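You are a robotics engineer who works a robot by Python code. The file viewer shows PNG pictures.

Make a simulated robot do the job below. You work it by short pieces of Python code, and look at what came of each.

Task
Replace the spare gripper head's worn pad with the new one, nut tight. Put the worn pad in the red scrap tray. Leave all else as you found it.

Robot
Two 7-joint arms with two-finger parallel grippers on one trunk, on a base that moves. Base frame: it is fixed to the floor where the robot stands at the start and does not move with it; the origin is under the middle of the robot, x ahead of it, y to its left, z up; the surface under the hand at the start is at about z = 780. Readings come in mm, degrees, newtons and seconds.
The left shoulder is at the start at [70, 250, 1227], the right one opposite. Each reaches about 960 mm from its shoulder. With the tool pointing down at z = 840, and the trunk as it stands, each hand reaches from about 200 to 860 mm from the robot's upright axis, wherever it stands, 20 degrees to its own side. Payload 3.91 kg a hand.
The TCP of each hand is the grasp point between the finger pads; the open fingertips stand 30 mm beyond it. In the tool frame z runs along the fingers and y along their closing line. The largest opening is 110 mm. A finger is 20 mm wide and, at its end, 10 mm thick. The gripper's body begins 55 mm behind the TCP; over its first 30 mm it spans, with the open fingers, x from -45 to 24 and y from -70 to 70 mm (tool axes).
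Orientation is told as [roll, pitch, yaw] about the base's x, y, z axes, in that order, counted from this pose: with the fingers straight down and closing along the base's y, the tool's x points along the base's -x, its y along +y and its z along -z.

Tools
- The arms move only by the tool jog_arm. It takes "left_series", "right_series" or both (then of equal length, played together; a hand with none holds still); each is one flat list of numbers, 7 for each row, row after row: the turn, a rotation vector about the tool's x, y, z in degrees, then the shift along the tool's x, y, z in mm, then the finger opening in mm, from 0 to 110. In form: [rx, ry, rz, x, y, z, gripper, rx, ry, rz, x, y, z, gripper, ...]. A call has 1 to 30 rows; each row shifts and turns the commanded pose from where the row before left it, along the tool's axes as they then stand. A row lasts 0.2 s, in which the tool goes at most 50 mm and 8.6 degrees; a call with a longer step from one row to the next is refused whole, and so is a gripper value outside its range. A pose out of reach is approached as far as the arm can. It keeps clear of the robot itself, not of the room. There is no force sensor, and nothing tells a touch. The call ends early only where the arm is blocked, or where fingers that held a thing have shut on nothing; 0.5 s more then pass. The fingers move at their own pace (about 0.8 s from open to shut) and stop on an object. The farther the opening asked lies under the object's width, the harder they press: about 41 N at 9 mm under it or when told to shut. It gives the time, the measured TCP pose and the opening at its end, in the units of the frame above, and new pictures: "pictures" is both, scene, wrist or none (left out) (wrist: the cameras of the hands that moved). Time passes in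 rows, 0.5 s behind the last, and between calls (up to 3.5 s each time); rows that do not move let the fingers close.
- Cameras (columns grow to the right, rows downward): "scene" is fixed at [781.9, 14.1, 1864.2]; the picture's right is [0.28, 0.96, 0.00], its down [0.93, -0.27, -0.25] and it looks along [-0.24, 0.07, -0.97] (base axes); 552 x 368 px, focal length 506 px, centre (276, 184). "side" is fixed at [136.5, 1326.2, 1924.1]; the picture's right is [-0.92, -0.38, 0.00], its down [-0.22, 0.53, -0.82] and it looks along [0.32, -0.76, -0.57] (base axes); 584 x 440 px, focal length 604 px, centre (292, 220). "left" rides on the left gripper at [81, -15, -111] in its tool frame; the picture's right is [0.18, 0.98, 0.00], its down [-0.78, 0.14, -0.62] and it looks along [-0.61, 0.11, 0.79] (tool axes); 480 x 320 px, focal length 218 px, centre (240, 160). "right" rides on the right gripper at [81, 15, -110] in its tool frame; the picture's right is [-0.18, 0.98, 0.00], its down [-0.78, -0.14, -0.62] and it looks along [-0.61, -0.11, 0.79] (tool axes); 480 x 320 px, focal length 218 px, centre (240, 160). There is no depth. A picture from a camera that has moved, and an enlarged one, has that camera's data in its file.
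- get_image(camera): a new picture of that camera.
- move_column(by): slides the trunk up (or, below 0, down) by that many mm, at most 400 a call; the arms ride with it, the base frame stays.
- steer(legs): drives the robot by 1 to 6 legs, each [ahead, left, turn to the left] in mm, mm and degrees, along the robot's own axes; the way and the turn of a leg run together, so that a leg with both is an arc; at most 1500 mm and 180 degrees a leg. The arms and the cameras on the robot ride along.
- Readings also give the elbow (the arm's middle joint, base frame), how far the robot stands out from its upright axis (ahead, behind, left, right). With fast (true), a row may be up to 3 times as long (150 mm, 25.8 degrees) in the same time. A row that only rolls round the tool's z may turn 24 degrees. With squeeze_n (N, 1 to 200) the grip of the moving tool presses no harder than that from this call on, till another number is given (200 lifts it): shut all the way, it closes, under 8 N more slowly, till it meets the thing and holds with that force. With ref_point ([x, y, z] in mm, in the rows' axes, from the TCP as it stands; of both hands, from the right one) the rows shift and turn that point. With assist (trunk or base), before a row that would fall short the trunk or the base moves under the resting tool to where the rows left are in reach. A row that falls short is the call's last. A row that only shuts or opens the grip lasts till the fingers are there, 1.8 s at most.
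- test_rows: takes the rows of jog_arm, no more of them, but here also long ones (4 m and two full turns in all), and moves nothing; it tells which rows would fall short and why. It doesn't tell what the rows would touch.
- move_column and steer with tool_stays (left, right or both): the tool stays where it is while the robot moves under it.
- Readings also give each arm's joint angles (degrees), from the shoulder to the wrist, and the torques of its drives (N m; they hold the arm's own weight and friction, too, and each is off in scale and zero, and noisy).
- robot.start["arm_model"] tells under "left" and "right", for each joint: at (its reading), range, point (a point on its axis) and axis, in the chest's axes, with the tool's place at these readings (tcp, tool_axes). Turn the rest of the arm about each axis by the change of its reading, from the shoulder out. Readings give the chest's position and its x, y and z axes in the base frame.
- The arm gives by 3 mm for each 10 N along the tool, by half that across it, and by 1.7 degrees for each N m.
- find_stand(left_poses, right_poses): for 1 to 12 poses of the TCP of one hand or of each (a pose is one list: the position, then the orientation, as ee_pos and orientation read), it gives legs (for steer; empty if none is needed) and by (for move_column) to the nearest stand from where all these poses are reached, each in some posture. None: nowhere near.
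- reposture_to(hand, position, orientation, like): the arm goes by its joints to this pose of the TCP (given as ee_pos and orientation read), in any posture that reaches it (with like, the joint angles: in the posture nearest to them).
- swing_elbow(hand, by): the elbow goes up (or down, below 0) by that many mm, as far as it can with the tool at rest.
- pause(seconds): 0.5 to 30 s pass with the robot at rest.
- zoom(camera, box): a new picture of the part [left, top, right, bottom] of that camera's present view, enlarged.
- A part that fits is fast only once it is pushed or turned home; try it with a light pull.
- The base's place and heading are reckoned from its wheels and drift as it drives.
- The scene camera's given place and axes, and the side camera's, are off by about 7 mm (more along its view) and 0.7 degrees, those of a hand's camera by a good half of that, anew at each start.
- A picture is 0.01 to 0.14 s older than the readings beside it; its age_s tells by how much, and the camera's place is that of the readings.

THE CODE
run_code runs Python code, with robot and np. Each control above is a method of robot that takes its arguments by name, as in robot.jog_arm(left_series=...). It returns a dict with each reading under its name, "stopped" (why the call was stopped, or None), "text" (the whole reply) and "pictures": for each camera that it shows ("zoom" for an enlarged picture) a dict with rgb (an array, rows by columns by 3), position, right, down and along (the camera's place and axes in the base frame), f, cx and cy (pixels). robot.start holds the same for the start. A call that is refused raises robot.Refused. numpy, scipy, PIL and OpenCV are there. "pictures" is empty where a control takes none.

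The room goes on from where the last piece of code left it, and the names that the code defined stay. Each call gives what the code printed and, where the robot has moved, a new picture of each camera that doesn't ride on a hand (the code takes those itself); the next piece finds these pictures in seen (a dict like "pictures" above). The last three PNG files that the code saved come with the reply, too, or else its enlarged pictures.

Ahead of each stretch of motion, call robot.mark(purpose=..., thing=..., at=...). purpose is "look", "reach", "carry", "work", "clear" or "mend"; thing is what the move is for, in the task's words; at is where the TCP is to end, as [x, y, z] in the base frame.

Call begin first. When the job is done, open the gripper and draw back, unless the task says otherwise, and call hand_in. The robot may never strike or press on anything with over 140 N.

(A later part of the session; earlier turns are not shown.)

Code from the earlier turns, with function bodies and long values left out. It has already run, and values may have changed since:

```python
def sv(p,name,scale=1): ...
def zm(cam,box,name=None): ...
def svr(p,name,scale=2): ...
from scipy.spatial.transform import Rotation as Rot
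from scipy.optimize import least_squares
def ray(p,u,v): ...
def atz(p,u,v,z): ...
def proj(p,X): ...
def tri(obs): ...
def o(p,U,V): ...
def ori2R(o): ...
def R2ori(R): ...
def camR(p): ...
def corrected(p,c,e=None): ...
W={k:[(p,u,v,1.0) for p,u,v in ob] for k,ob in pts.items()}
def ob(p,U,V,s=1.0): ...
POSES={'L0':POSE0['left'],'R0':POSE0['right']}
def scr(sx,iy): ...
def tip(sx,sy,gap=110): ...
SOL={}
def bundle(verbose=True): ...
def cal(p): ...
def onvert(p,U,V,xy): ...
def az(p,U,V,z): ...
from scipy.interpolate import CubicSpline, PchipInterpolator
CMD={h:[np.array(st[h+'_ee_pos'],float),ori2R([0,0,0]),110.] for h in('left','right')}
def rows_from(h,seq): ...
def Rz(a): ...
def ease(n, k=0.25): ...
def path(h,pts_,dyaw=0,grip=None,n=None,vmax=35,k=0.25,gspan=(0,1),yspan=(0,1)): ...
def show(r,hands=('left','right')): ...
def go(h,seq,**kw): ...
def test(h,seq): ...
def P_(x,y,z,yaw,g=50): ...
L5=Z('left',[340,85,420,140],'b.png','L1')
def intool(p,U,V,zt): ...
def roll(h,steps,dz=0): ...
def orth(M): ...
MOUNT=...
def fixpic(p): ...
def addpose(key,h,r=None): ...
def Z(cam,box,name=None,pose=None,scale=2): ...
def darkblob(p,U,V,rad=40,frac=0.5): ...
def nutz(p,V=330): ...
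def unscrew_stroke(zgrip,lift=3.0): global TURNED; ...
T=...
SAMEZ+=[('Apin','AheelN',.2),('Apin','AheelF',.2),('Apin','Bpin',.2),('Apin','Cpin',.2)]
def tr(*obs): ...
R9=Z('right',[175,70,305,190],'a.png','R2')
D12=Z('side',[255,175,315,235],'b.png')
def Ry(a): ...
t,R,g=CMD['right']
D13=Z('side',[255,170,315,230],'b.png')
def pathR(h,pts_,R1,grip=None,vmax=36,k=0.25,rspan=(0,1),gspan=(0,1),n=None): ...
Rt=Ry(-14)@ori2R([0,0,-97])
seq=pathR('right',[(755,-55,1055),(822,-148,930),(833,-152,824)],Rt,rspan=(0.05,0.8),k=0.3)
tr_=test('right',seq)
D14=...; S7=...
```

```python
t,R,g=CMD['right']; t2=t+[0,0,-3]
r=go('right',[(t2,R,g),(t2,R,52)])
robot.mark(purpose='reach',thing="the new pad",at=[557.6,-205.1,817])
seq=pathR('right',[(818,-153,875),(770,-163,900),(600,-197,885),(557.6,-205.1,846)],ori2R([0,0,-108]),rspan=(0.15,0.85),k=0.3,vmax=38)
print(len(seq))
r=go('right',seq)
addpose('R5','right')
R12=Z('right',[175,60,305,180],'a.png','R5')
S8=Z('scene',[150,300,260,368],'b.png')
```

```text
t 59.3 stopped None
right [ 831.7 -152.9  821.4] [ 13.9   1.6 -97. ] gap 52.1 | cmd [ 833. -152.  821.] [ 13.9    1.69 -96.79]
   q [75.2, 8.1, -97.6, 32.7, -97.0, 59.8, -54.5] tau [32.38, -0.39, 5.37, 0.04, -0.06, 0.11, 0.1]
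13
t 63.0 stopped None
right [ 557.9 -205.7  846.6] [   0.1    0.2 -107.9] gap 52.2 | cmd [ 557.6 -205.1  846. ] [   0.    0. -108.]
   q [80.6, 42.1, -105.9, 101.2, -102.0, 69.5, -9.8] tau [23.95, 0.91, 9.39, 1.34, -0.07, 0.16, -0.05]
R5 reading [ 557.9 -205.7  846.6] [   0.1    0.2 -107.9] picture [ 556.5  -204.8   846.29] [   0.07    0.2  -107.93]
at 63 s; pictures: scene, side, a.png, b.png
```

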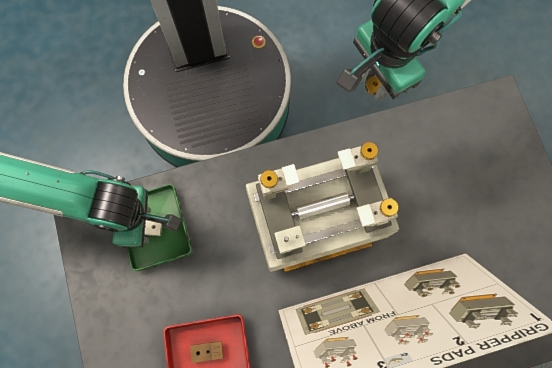

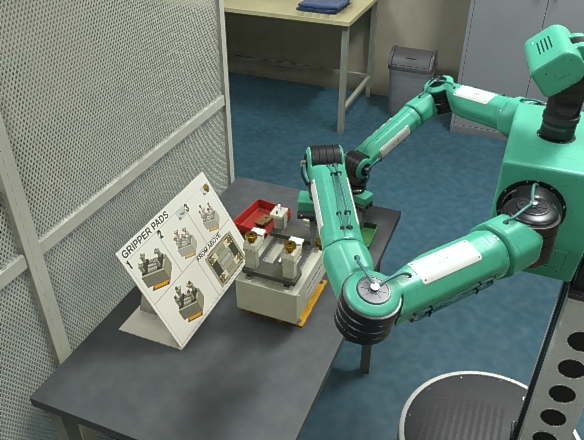

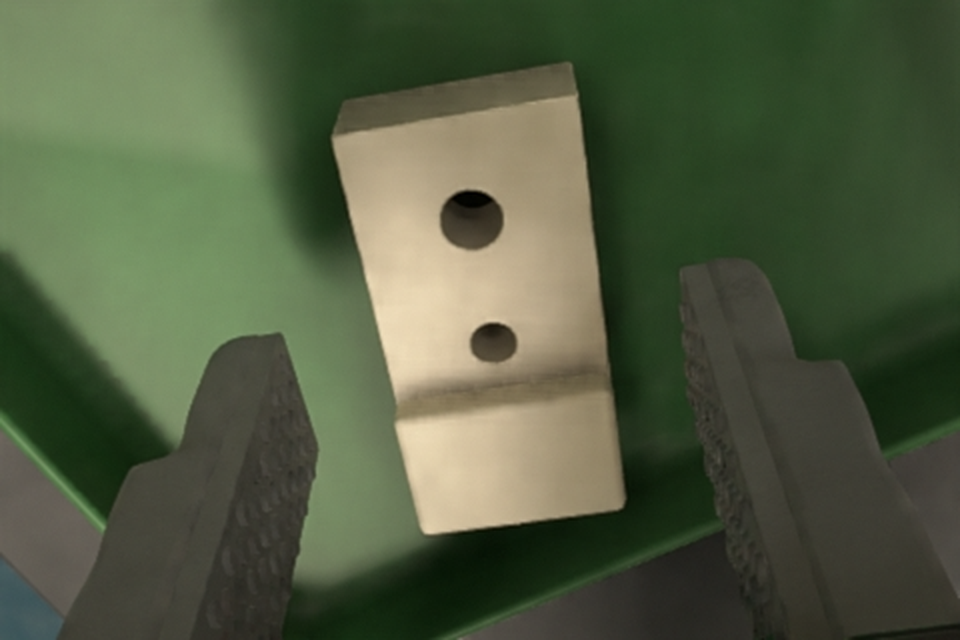

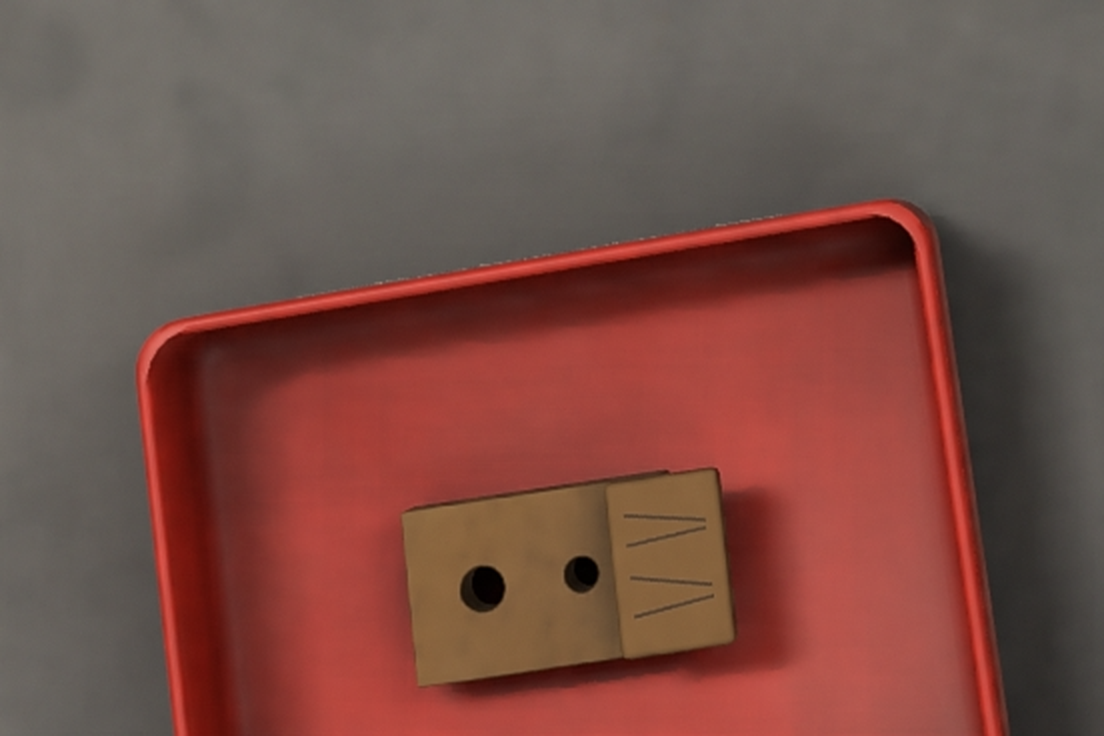

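```python
W['newbig']+=[ob(R12,472,219.5)];W['newsmall']+=[ob(R12,494,342.5)]
W['new_heel1']+=[ob(R12,332,136)];W['new_heel2']+=[ob(R12,578,94)]
W['new_toe1']+=[ob(R12,423,536,1.5)];W['new_toe2']+=[ob(R12,626,509,1.5)]
W['new_heel1b']=[ob(R12,343,101),ob(L5,236,356,1.5)];W['new_heel2b']=[ob(R12,572,61),ob(L5,349,180,1.5)]
W['stud']+=[ob(R9,513,466,1.5)]
T+=[('R2',scr(1,0),ob(D12,665,212.5)),('R2',scr(1,1),ob(D12,556,189.5)),('R2',scr(1,2),ob(D12,295,133))]
W['pintop']=[ob(S7,580.5,391),ob(D13,465,599),ob(D14,715,451)]
bundle()
X=SOL['X']; t,R=POSES['R5']; e=SOL['E']['R5']; Rtrue=Rot.from_rotvec(np.radians(e[3:])).as_matrix()@R
for k in ('newbig','newsmall','new_heel1','new_heel2','new_toe1','new_toe2','new_heel1b','new_heel2b'): print(k,Rtrue.T@(X[k]-t-e[:3]))
```

```text
cost 37.882489167706964 n 210
scene [ -4.97   8.06 -11.64  -0.83   0.29  -0.35] [1.28 1.36 1.03 0.09 0.09 0.05]
side [4.24 0.38 2.39 0.06 0.11 0.11] [2.78 2.97 2.14 0.11 0.1  0.07]
left [-0.37 -2.25  1.17  0.05 -0.   -0.01] [0.18 0.49 0.64 0.1  0.07 0.08]
right [-0.52  1.97  1.49  0.13 -0.26 -0.26] [0.2  0.49 0.65 0.1  0.08 0.08]
g [ 23.36  45.85  25.21 -63.67   9.72   0.66  29.93]
L0 [ 0.05  0.16 -0.03  0.05 -0.    0.06]
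R0 [-0.1   0.24 -0.24 -0.02  0.06  0.02]
L1 [-0.35 -0.24 -0.25 -0.   -0.   -0.03]
L2 [-0.22  0.47  0.9   0.06  0.01  0.01]
L3 [-0.12  0.21  0.03  0.01  0.01  0.  ]
L4 [ 0.34 -0.57 -0.22 -0.02 -0.01  0.  ]
L5 [ 0.  0. -0.  0. -0. -0.]
L6 [ 0.  0. -0.  0. -0.  0.]
L7 [-0.  0. -0.  0. -0.  0.]
R1 [ 0.22  0.56 -0.85 -0.11  0.04 -0.01]
R2 [ 0.13 -0.46  0.84  0.04 -0.    0.  ]
R3 [-0.  0.  0. -0.  0.  0.]
R4 [ 0. -0.  0. -0. -0. -0.]
R5 [ 0.05 -0.33  0.08 -0.01 -0.    0.  ]
A [ 690.86   59.36 1043.08] [0.25 0.24 0.78]
B [ 586.85   58.92 1043.05] [0.33 0.32 0.79]
C [ 586.1   238.69 1043.09] [0.45 0.46 0.8 ]
D [ 690.1   239.45 1043.12] [0.39 0.47 0.8 ]
Btoe_near_tip [ 569.59  109.47 1024.52] [0.63 0.57 1.14]
Btoe_far_tip [ 603.26  108.55 1027.5 ] [0.59 0.63 1.1 ]
Ctoe_near_tip [ 569.37  188.73 1025.88] [0.63 0.65 1.17]
Ctoe_far_tip [ 602.87  188.86 1026.65] [0.65 0.66 1.18]
Atoe_near_tip [ 673.36  108.21 1026.48] [0.7  0.69 1.14]
Atoe_far_tip [ 707.05  108.96 1026.64] [0.63 0.65 1.16]
Cpin [ 586.09  218.66 1019.79] [0.55 0.5  0.82]
Bpin [ 586.83   78.89 1019.81] [0.39 0.34 0.81]
newbig [ 561.49 -192.32  799.43] [0.43 0.51 1.26]
newsmall [ 555.12 -211.22  799.42] [0.45 0.57 1.27]
new_heel1 [ 550.25 -172.92  799.43] [0.48 0.47 1.28]
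new_heel2 [ 582.26 -183.53  799.44] [0.41 0.49 1.28]
new_toe1 [ 529.55 -234.5   805.47] [0.66 0.84 1.55]
new_toe2 [ 561.48 -244.89  805.47] [0.57 0.89 1.55]
tablecorner [ 442.7  -399.04  779.88] [0.94 1.64 3.22]
tablecornerL [438.42 695.62 779.88] [1.25 2.35 3.23]
Apin [ 690.76   79.36 1019.77] [0.25 0.24 0.8 ]
stud [ 690.88   59.39 1026.3 ] [0.24 0.26 0.86]
AheelN [ 674.13   44.56 1019.74] [0.25 0.27 0.81]
AheelF [ 707.75   44.55 1019.73] [0.23 0.24 0.81]
new_heel1b [ 550.11 -173.09  783.54] [0.69 0.67 2.04]
new_heel2b [ 582.29 -183.49  784.54] [0.47 0.66 1.78]
pintop [ 690.77   79.27 1013.04] [0.26 0.27 0.87]
newbig [13.76 -0.11 47.15]
newsmall [-6.18 -0.36 47.09]
new_heel1 [ 28.76 -16.77  47.17]
new_heel2 [28.51 16.94 47.21]
new_toe1 [-36.18 -17.52  40.91]
new_toe2 [-36.24  16.06  40.96]
new_heel1b [ 28.51 -16.88  63.06]
new_heel2b [28.52 16.94 62.11]
at 63 s; pictures: none, as the robot has not moved
```

```python
seq=path('right',[(557.5,-204.8,816.4)],dyaw=-0.5,n=4)
seq+=[seq[-1],(seq[-1][0],seq[-1][1],20)]
r=go('right',seq)
addpose('R6','right')
R13=Z('right',[175,70,305,190],'a.png','R6')
```

```text
t 64.6 stopped None
right [ 556.2 -204.5  817.7] [  -0.1    0.1 -108.4] gap 33.2 | cmd [ 557.5 -204.8  816.4] [   0.     0.  -108.5]
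   q [77.9, 40.9, -106.6, 99.0, -103.9, 67.5, -9.4] tau [24.28, 1.68, 9.18, 1.75, -0.09, 0.24, -0.04]
R6 reading [ 556.2 -204.5  817.7] [  -0.1    0.1 -108.4] picture [ 556.84 -204.39  817.83] [  -0.13    0.   -108.46]
at 65 s; pictures: scene, side, a.png
```

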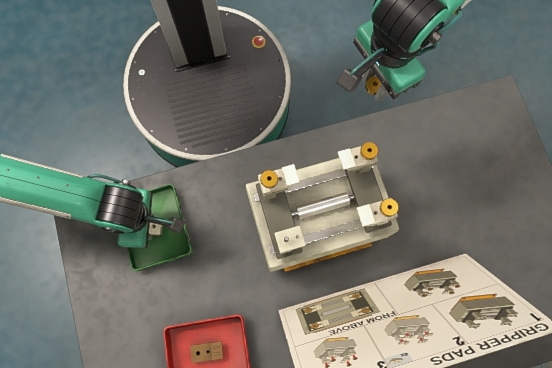

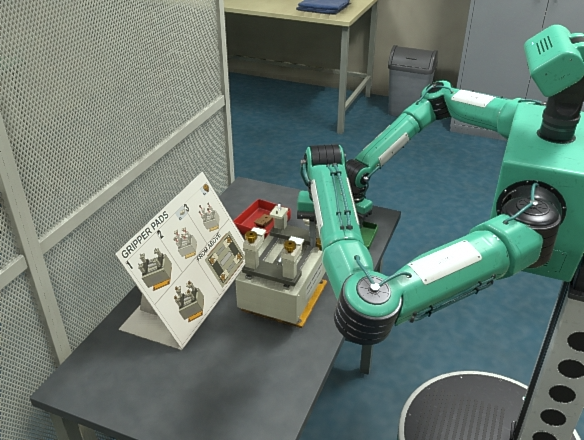

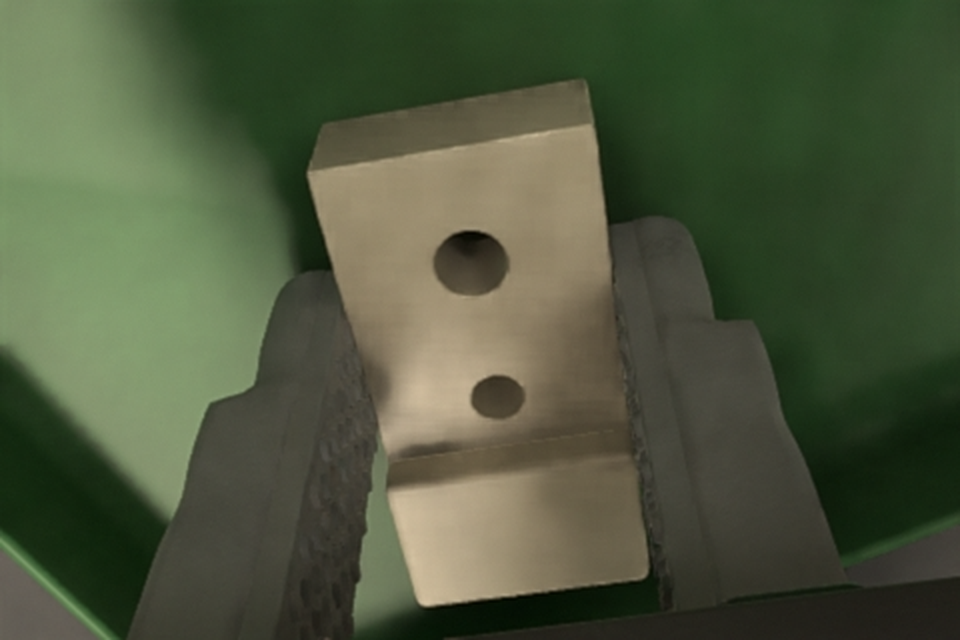

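```python
def toolcam(p):
    m,Rm=MOUNT[p['cam']]; q=dict(p); q['position']=m; q['right'],q['down'],q['along']=Rm.T
    return corrected(q,SOL['C'][p['cam']])
# pad model in tool-aligned axes (x to heel, z down), origin big hole on top face
PADM={'big':(0,0,0),'small':(-19.95,0,0),'h1':(14.85,-16.82,0),'h2':(14.85,16.82,0),'h1b':(14.85,-16.82,15.6),'h2b':(14.85,16.82,15.6),'t1':(-49.9,-16.8,-6.1),'t2':(-49.9,16.8,-6.1)}
def padpnp(p,obs,z0):
    q=toolcam(p)
    def f(x):
        Rr=Rot.from_rotvec(np.radians(x[3:])).as_matrix()
        return np.concatenate([proj(q,x[:3]+Rr@np.array(PADM[k]))-np.array(v)/2 for k,v in obs.items()]+[[(x[2]-z0)/1.0],x[3:5]/0.5])
    s=least_squares(f,[13,0,z0,0,0,0]); return s.x,s.fun
obs13=dict(big=(471.5,263),small=(498,397),h1=(307,172),h2=(595,122),h1b=(323,124),h2b=(586,78),t1=(419,609),t2=(651,579))
PH,res_=padpnp(R13,obs13,18); print(PH,res_)
STUD=SOL['X']['stud'].copy()
yaw_seat=-269.7+PH[5]
Rs=ori2R([0,0,yaw_seat]); txy=(STUD-Rs@PH[:3])[:2]; print(txy,yaw_seat)
robot.mark(purpose='carry',thing="the new pad, onto the stud and pin",at=[float(txy[0]),float(txy[1]),1037.5])
seq=path('right',[(559,-203,870),(605,-130,1030),(672,15,1092),(txy[0]+0.9,txy[1],1072)],dyaw=yaw_seat+108.5,yspan=(0.06,0.97),k=0.15)
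print(len(seq)); tr_=test('right',seq)
if 'every row' in tr_['text']:
    r=go('right',seq)
    addpose('R7','right')
    R14=Z('right',None,'a.png','R7')
    R15=Z('right',[175,50,305,190],'b.png','R7')
    D15=Z('side',[255,170,315,230],'c.png')
```

```text
[13.62  0.19 17.72  0.05 -0.48  0.12] [ 0.25  0.29  0.47  0.57 -0.06 -0.03 -0.1   0.53 -0.37 -0.41 -0.09 -0.39  0.12 -0.62 -0.19 -0.11 -0.28  0.11 -0.96]
[690.97  73.01] -269.5768212226321
24
every row is in reach
t 69.9 stopped None
right [ 689.9   74.7 1072.6] [ 0.   0.1 90.4] gap 33.2 | cmd [ 691.87   73.01 1072.  ] [ 0.    0.   90.42]
   q [95.9, -0.2, -94.4, 57.3, -82.9, 89.2, 146.8] tau [30.85, 0.5, 8.34, -1.23, -0.16, 0.13, -0.07]
R7 reading [ 689.9   74.7 1072.6] [ 0.   0.1 90.4] picture [ 690.98   73.91 1072.82] [-0.08  0.14 90.33]
at 70 s; pictures: scene, side, a.png, b.png, c.png
```

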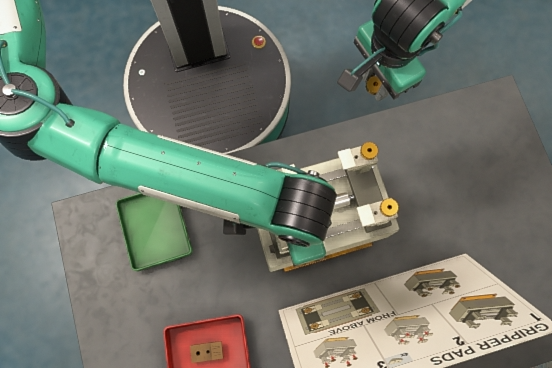

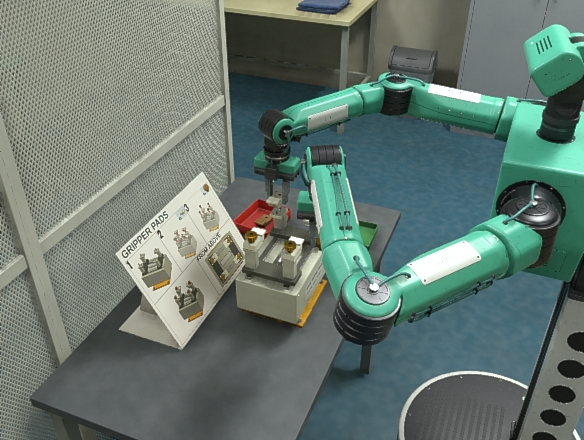

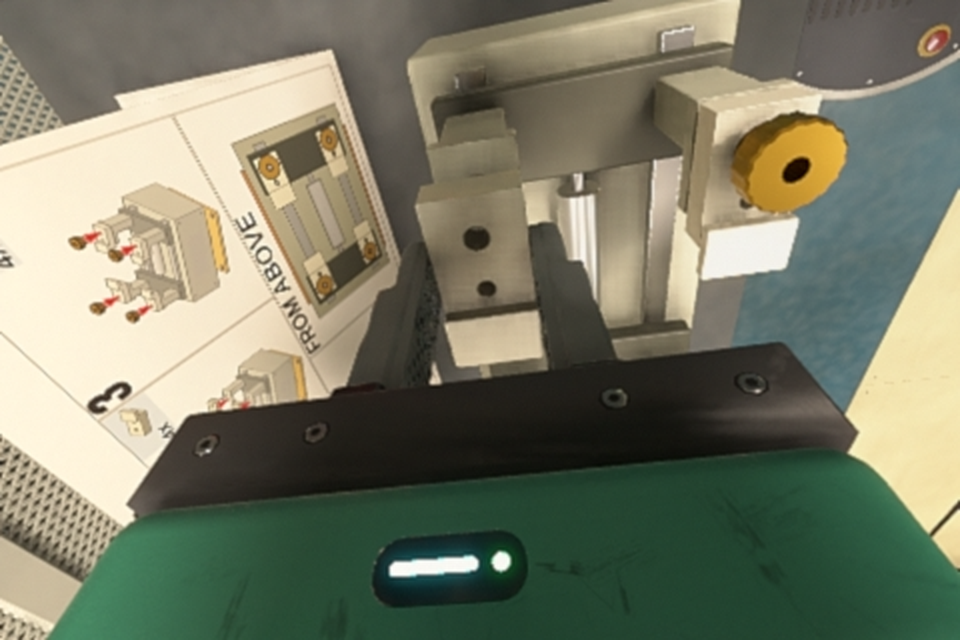

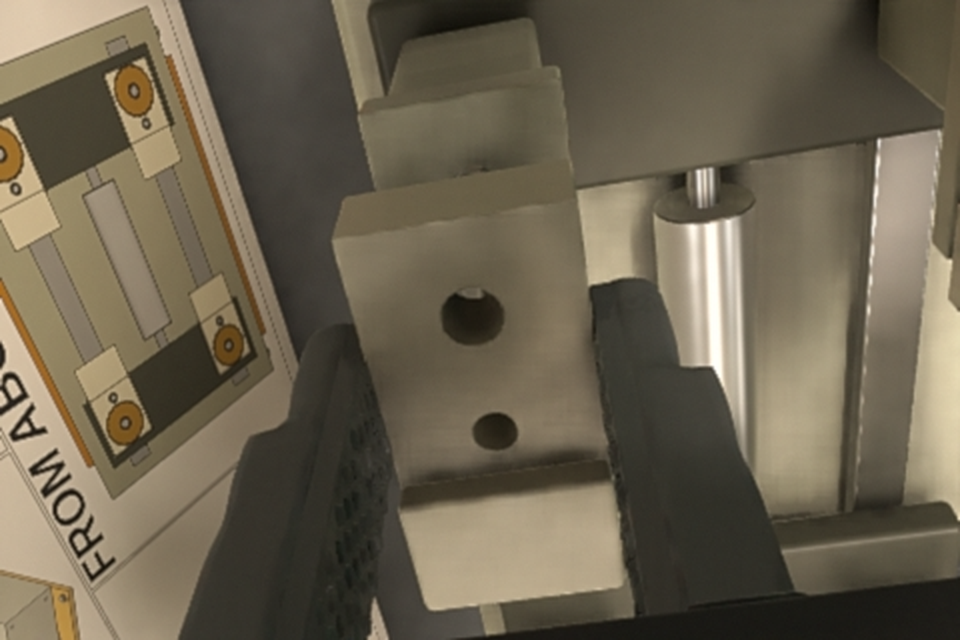

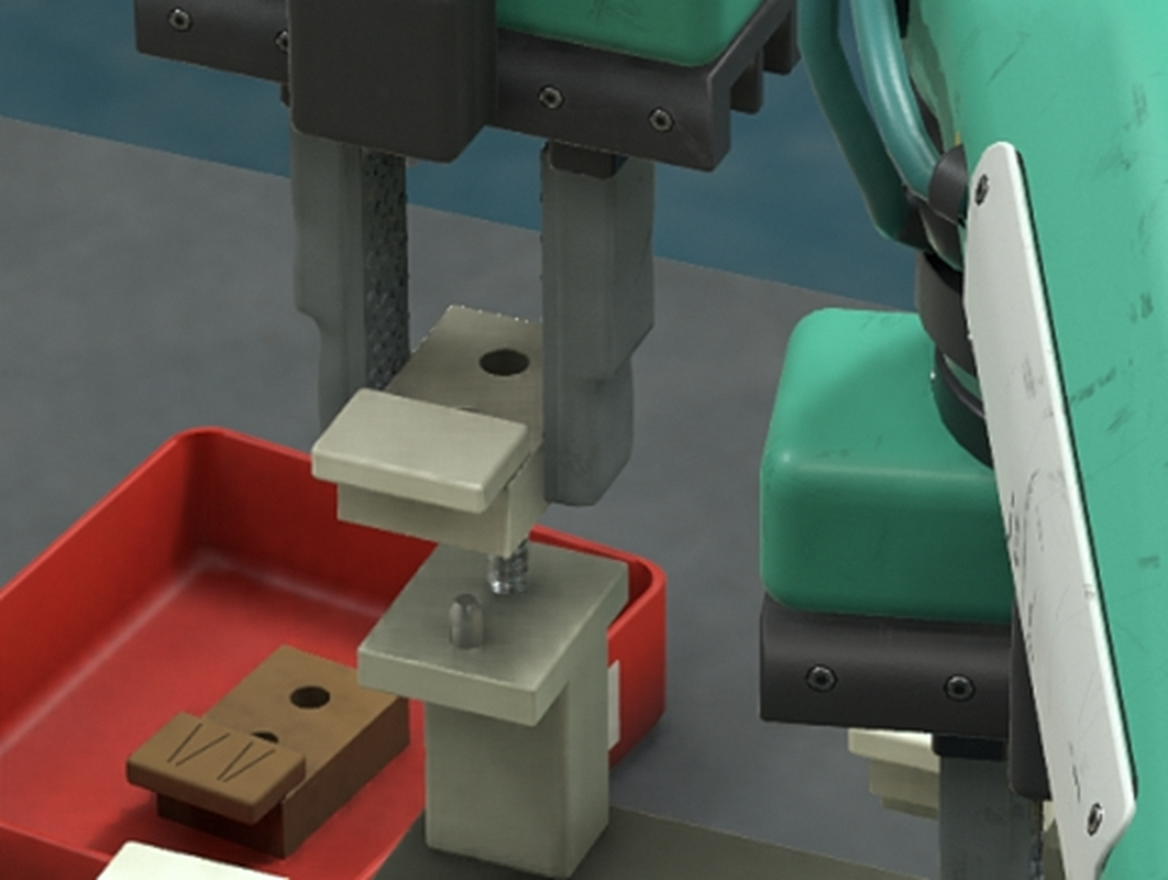

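```python
R16=Z('right',[335,30,445,145],'a.png','R7')
R17=Z('right',[200,50,280,110],'b.png','R7')
b=darkblob(R16,*(proj(cal(R16),SOL['X']['B'])*2),70); print(b)
print(darkblob(D15,504,362,34),darkblob(R15,472,316,50),darkblob(R15,495,431,40))
```

```text
(np.float64(525.227150123239), np.float64(306.4267449654927), np.int64(1079))
(np.float64(504.57443306555376), np.float64(362.53822436732463), np.int64(257)) (np.float64(472.0744704678939), np.float64(318.4982843277629), np.int64(631)) (np.float64(495.68042293623296), np.float64(431.8481259612289), np.int64(316))
at 70 s; pictures: a.png, b.png
```

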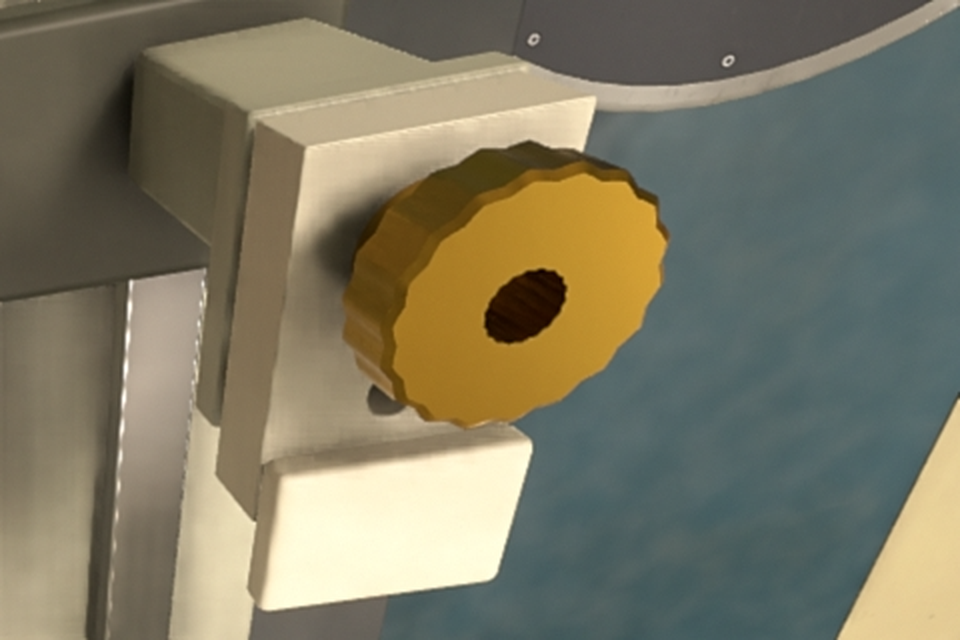

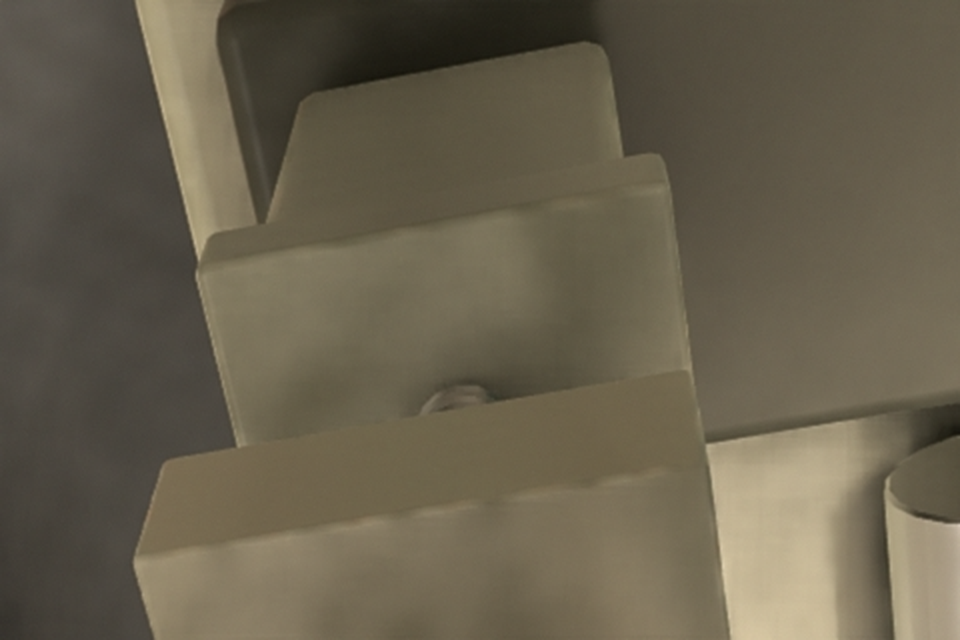

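```python
W['B']+=[ob(R16,525.3,306.3)]
W['hbig']=[ob(R15,472.3,316.5,.5),ob(D15,504.4,362.4,.5)]
W['hh1']=[ob(R15,331,239),ob(D15,452,305)]
W['ht1']=[ob(R15,428,612,1.5),ob(D15,310,452,1.5)]
W['ht2']=[ob(R15,626,587,1.5),ob(D15,484,488,1.5)]
W['hsmall']=[ob(R15,495.4,431.5,.5)]
SAMEZ+=[('hbig','hsmall',.1),('hbig','hh1',.15)]
SOL['X']['hsmall']=np.array([691,80,1054.])
T+=[('R7',scr(-1,3),ob(D15,660,119)),('R7',scr(-1,2),ob(D15,551,97)),('R7',scr(-1,0),ob(D15,180,19))]
bundle(False); X=SOL['X']
for k in ('stud','pintop','hbig','hsmall','hh1','ht1','ht2','Apin'): print(k,X[k])
print(SOL['E']['R7'],POSES['R7'][0]+SOL['E']['R7'][:3])
print('seat rear corners',az(R17,195,277,1004.2),az(R17,671,184,1004.2),' scene',az(S7,133,326,1004.2),az(S7,244,715,1004.2))
print('stud base rear',az(R17,459,384,1004.2))
print('err',X['hbig']-X['stud'],X['hsmall']-X['pintop'],(X['ht1']+X['ht2'])/2-X['hbig'])
```

```text
stud [ 690.89   59.47 1026.31]
pintop [ 690.77   79.34 1013.06]
hbig [ 690.51   60.55 1053.96]
hsmall [ 690.41   80.64 1053.96]
hh1 [ 707.49   45.84 1053.95]
ht1 [ 706.88  110.88 1060.43]
ht2 [ 673.1   110.31 1060.71]
Apin [ 690.75   79.43 1019.78]
[-0.08 -0.41 -0.14  0.01 -0.05  0.03] [ 690.36   73.9  1072.57]
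seat rear corners [ 708.79   44.51 1004.2 ] [ 672.74   43.9  1004.2 ]  scene [ 673.05   43.38 1004.2 ] [ 709.    43.2 1004.2]
stud base rear [ 690.64   55.76 1004.2 ]
err [-0.38  1.08 27.64] [-0.35  1.3  40.89] [-0.52 50.04  6.62]
at 70 s; pictures: none, as the robot has not moved
```

```python
t,R,g=CMD['right']
r=go('right',path('right',[t+[0.45,-1.15,-9.5]],n=3))
addpose('R8','right')
R18=Z('right',[175,50,305,190],'a.png','R8')
D16=Z('side',[255,170,315,230],'b.png')
R19=Z('right',[335,30,445,145],'c.png','R8')
bB=darkblob(R19,*(proj(cal(R19),SOL['X']['B'])*2),70); bD=darkblob(D16,505,403,34); print(bB,bD,darkblob(R18,495,431,40))
W['B']+=[ob(R19,*bB[:2],.5)]
W['h2big']=[ob(R18,472.3,316.5,.5),ob(D16,*bD[:2],.5)]
bundle(False); X=SOL['X']; print(X['h2big']-X['stud'],X['hbig']-X['stud'])
```

```text
t 71.0 stopped None
right [ 691.6   73.8 1062.3] [ 0.   0.  90.5] gap 33.2 | cmd [ 692.32   71.86 1062.5 ] [ 0.    0.   90.42]
   q [95.2, -0.2, -94.7, 57.3, -83.3, 88.6, 146.7] tau [31.01, 0.31, 8.3, -1.35, -0.18, 0.13, -0.03]
R8 reading [ 691.6   73.8 1062.3] [ 0.   0.  90.5] picture [ 691.29   73.6  1063.67] [-0.1  -0.03 90.56]
(np.float64(579.8398690554324), np.float64(340.1593458778392), np.int64(1163)) (np.float64(501.8559154951547), np.float64(401.5709906984504), np.int64(257)) (np.float64(495.99816092708613), np.float64(432.0774844634117), np.int64(317))
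[ 0.5   0.49 18.57] [-0.38  1.1  27.66]
at 71 s; pictures: scene, side, a.png, b.png, c.png
```

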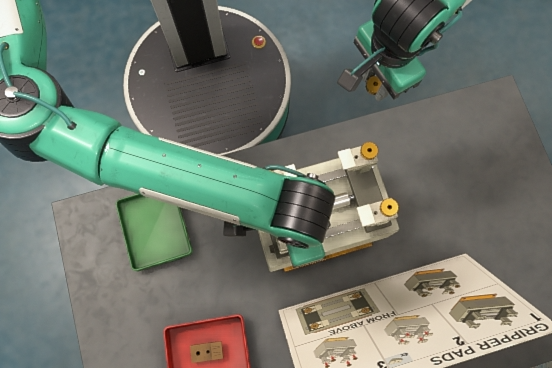

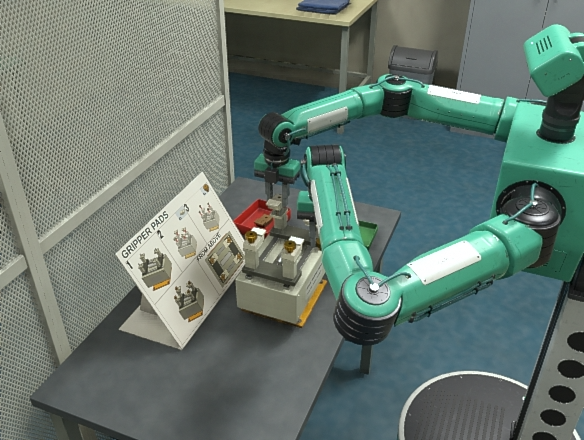

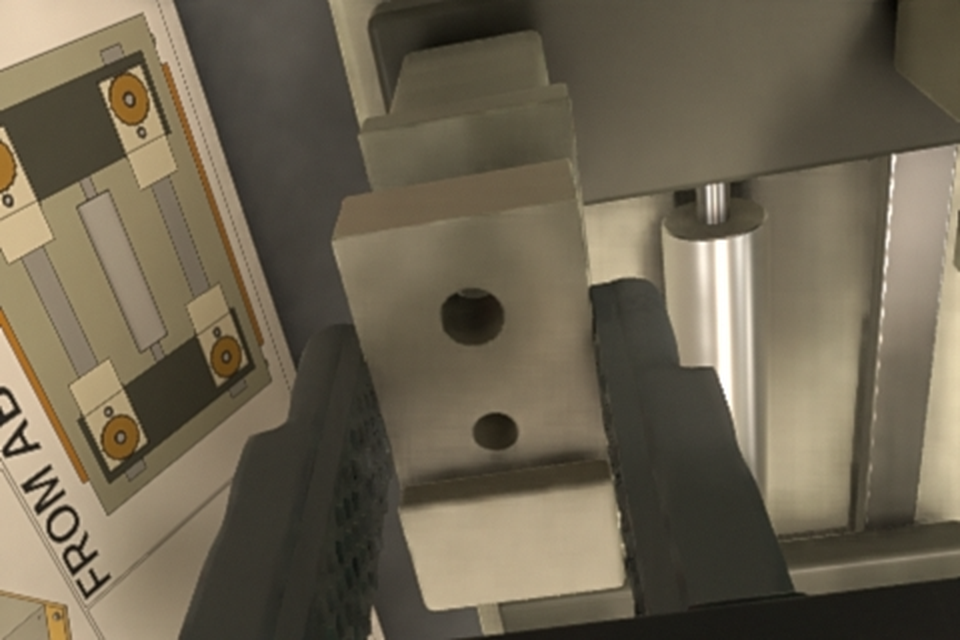

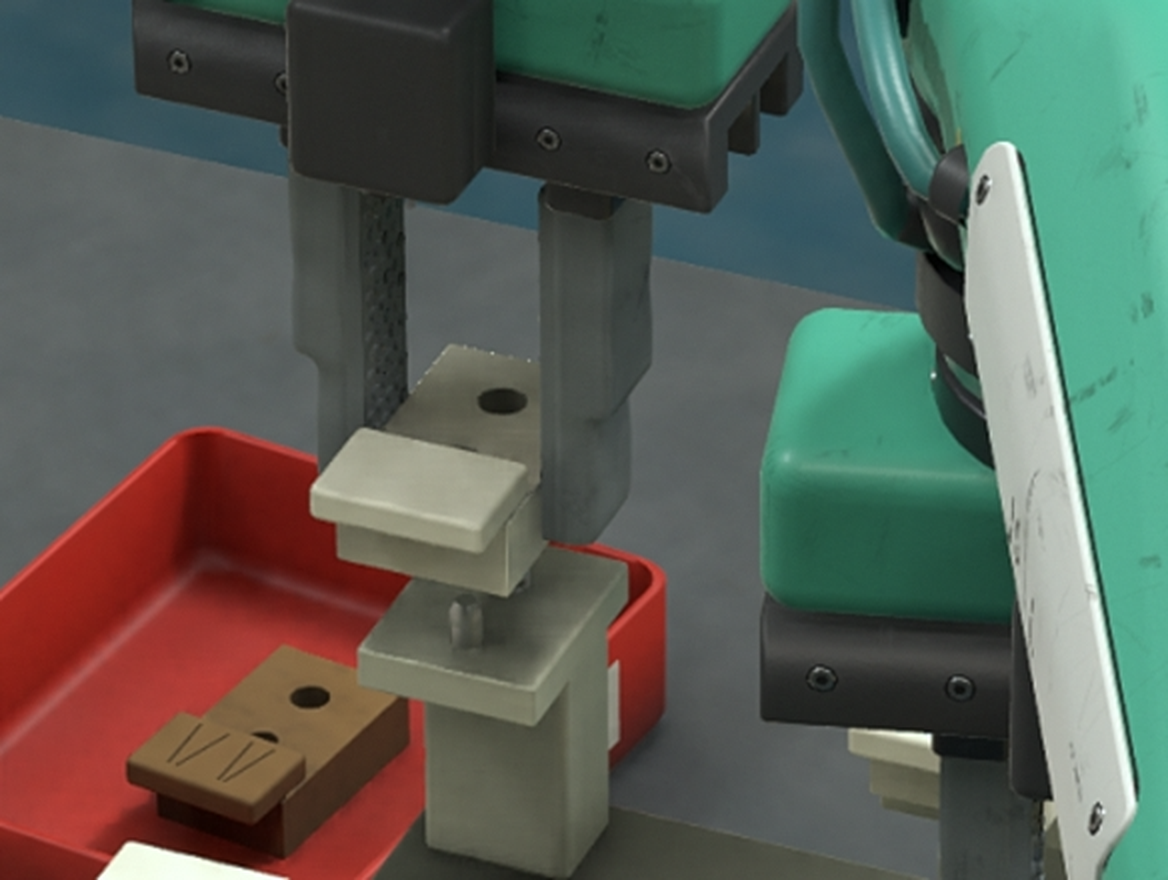

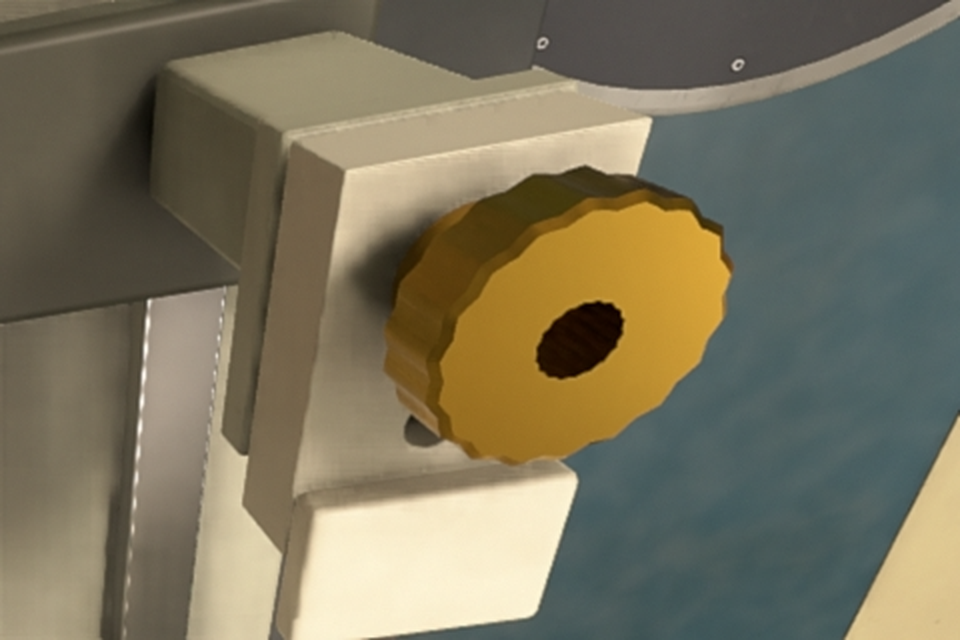

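```python
t,R,g=CMD['right']; t0=t+[-0.4,-0.5,0]
r=go('right',[(t0+[0,0,-dz],R,g) for dz in (1.2,2.8,4.6,6.6,9)])
Dn=Z('side',[255,170,315,230],'b.png'); b=darkblob(Dn,505,441,34); print(b)
zt=onvert(Dn,b[0],b[1],X['stud']) if b else None; print(zt)
if zt is not None and zt[2]<1037.3:
    r=go('right',[(t0+[0,0,-dz],R,g) for dz in (12,14.5,16.5,18.5,21,23.5,25.2,26.3)])
addpose('R9','right')
R20=Z('right',[175,50,305,190],'a.png','R9')
D17=Z('side',[262,188,302,228],'b.png')
```

```text
t 72.9 stopped None
right [ 691.3   71.5 1052.5] [ 0.   0.  90.5] gap 33.2 | cmd [ 691.92   71.36 1053.5 ] [ 0.    0.   90.42]
   q [94.5, 0.0, -95.1, 57.7, -83.7, 87.9, 146.9] tau [30.5, 1.26, 8.53, -0.98, -0.16, 0.19, 0.02]
(np.float64(505.8663221832136), np.float64(442.2283732801938), np.int64(251))
[ 690.95   59.51 1035.8 ]
t 74.6 stopped None
right [ 690.9   72.8 1038.4] [-0.1  0.  90.5] gap 33.2 | cmd [ 691.92   71.36 1036.2 ] [ 0.    0.   90.42]
   q [93.4, 0.2, -95.7, 58.0, -84.4, 86.7, 147.1] tau [28.71, 0.57, 6.63, -1.12, -0.25, 0.72, -0.02]
R9 reading [ 690.9   72.8 1038.4] [-0.1  0.  90.5] picture [ 689.27   72.47 1037.22] [-0.19  0.02 90.42]
at 75 s; pictures: scene, side, a.png, b.png
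```

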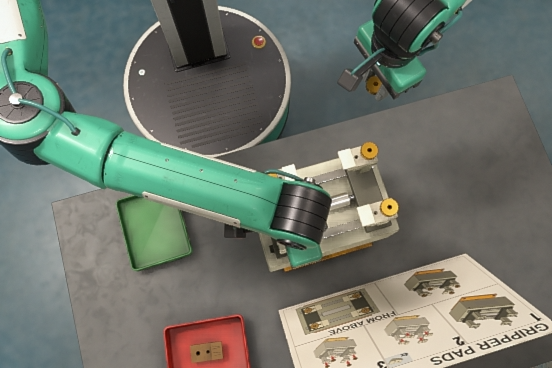

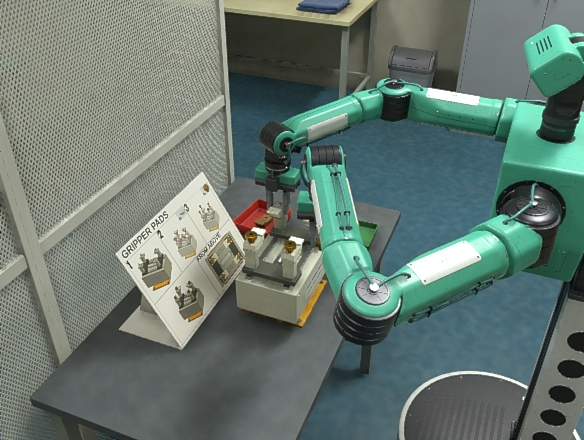

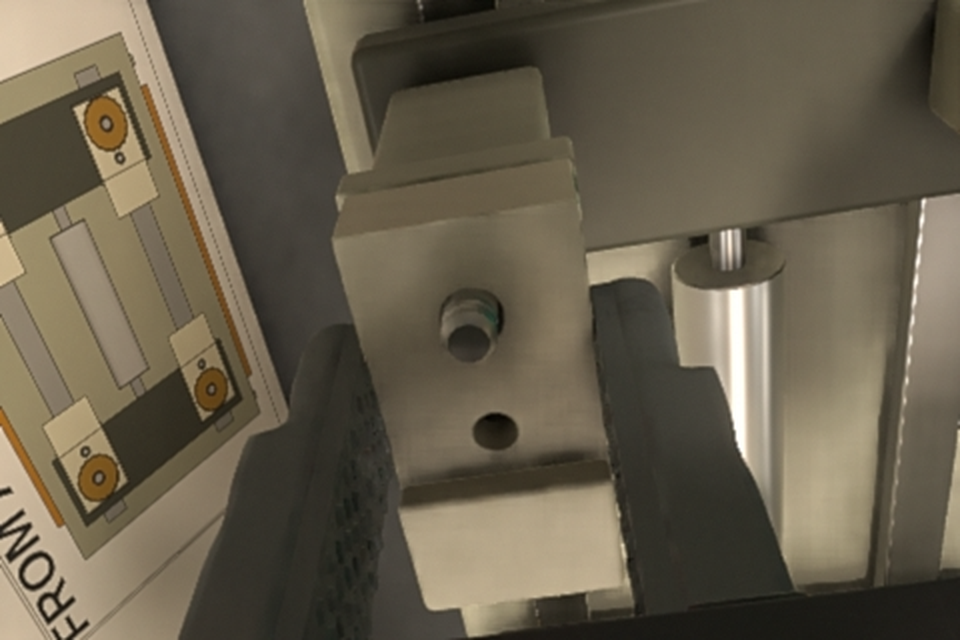

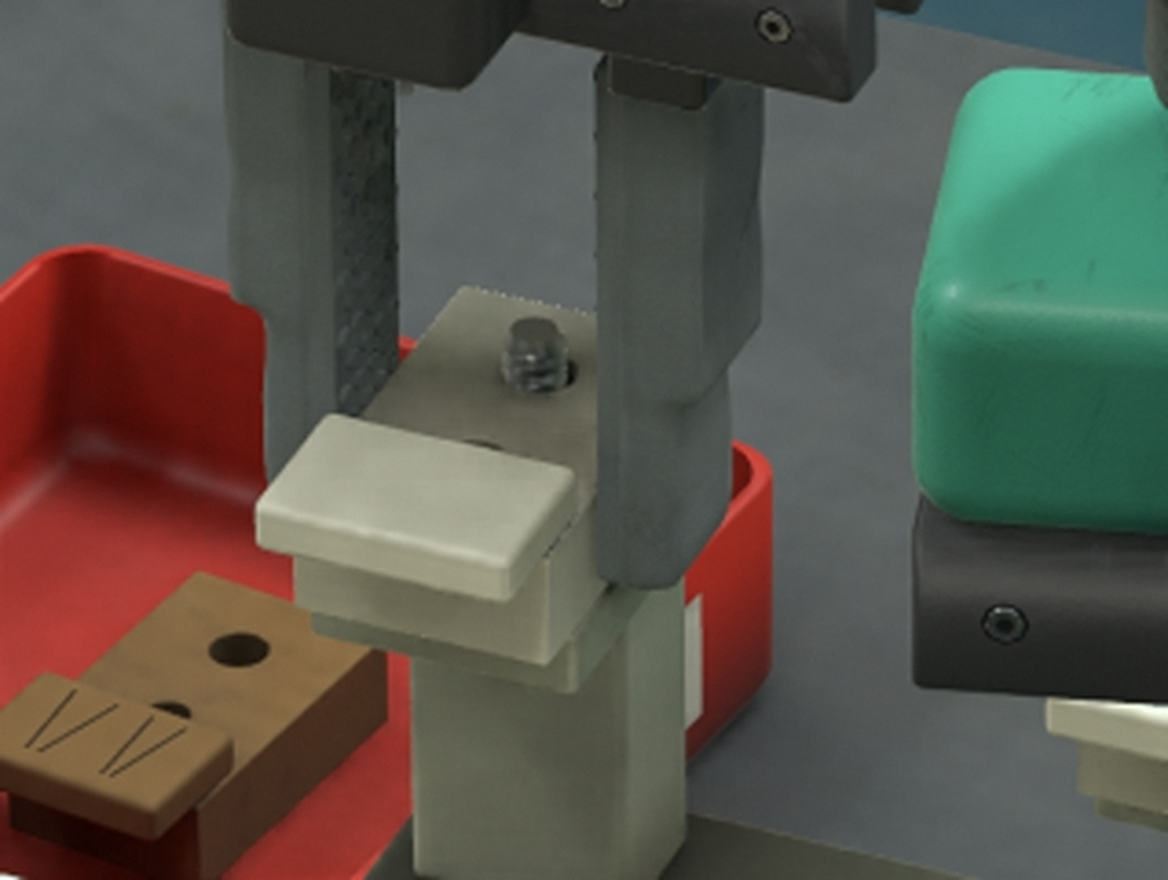

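```python
robot.mark(purpose='clear',thing="the new pad",at=[520,-200,1130])
t,R,g=CMD['right']
seq0=[(t,R,52)]; CMD['right'][2]=52
seq=seq0+path('right',[(691.9,71.4,1070),(668,28,1108),(520,-200,1130)],dyaw=55,yspan=(0.15,1),vmax=38)
r=go('right',seq)
S9=Z('scene',[270,216,322,254],'c.png')
print(r['left_ee_pos'])
robot.mark(purpose='carry',thing="the nut, back onto the stud",at=[691.5,59.8,1065])
seq=path('left',[(655,98,1112),(691.9,59.4,1071)],vmax=36,k=0.3)
r=go('left',seq)
addpose('L8','left')
L12=Z('left',[180,70,300,190],'a.png','L8')
D18=Z('side',[255,175,315,235],'b.png')
```

```text
t 78.8 stopped None
right [ 517.4 -200.3 1130.7] [ -0.2  -0.1 145. ] gap 52.3 | cmd [ 520. -200. 1130.] [  0.     0.   145.42]
   q [101.3, 47.4, -88.8, 113.4, -79.3, 95.3, 101.5] tau [22.62, -2.56, 9.32, -1.57, -0.01, 0.24, 0.05]
[493.1, 269.9, 1116.2]
t 82.3 stopped None
left [ 690.6   59.5 1071.1] [  0.   0. 105.] gap 29.0 | cmd [ 691.9   59.4 1071. ] [  0.   0. 105.]
   q [88.9, 17.3, -82.0, 72.6, 86.6, -96.9, 160.0] tau [40.62, 0.82, 9.96, -1.61, 0.44, -0.08, 0.14]
L8 reading [ 690.6   59.5 1071.1] [  0.   0. 105.] picture [ 690.47   60.67 1071.4 ] [  0.06   0.08 104.98]
at 82 s; pictures: scene, side, c.png, a.png, b.png
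```

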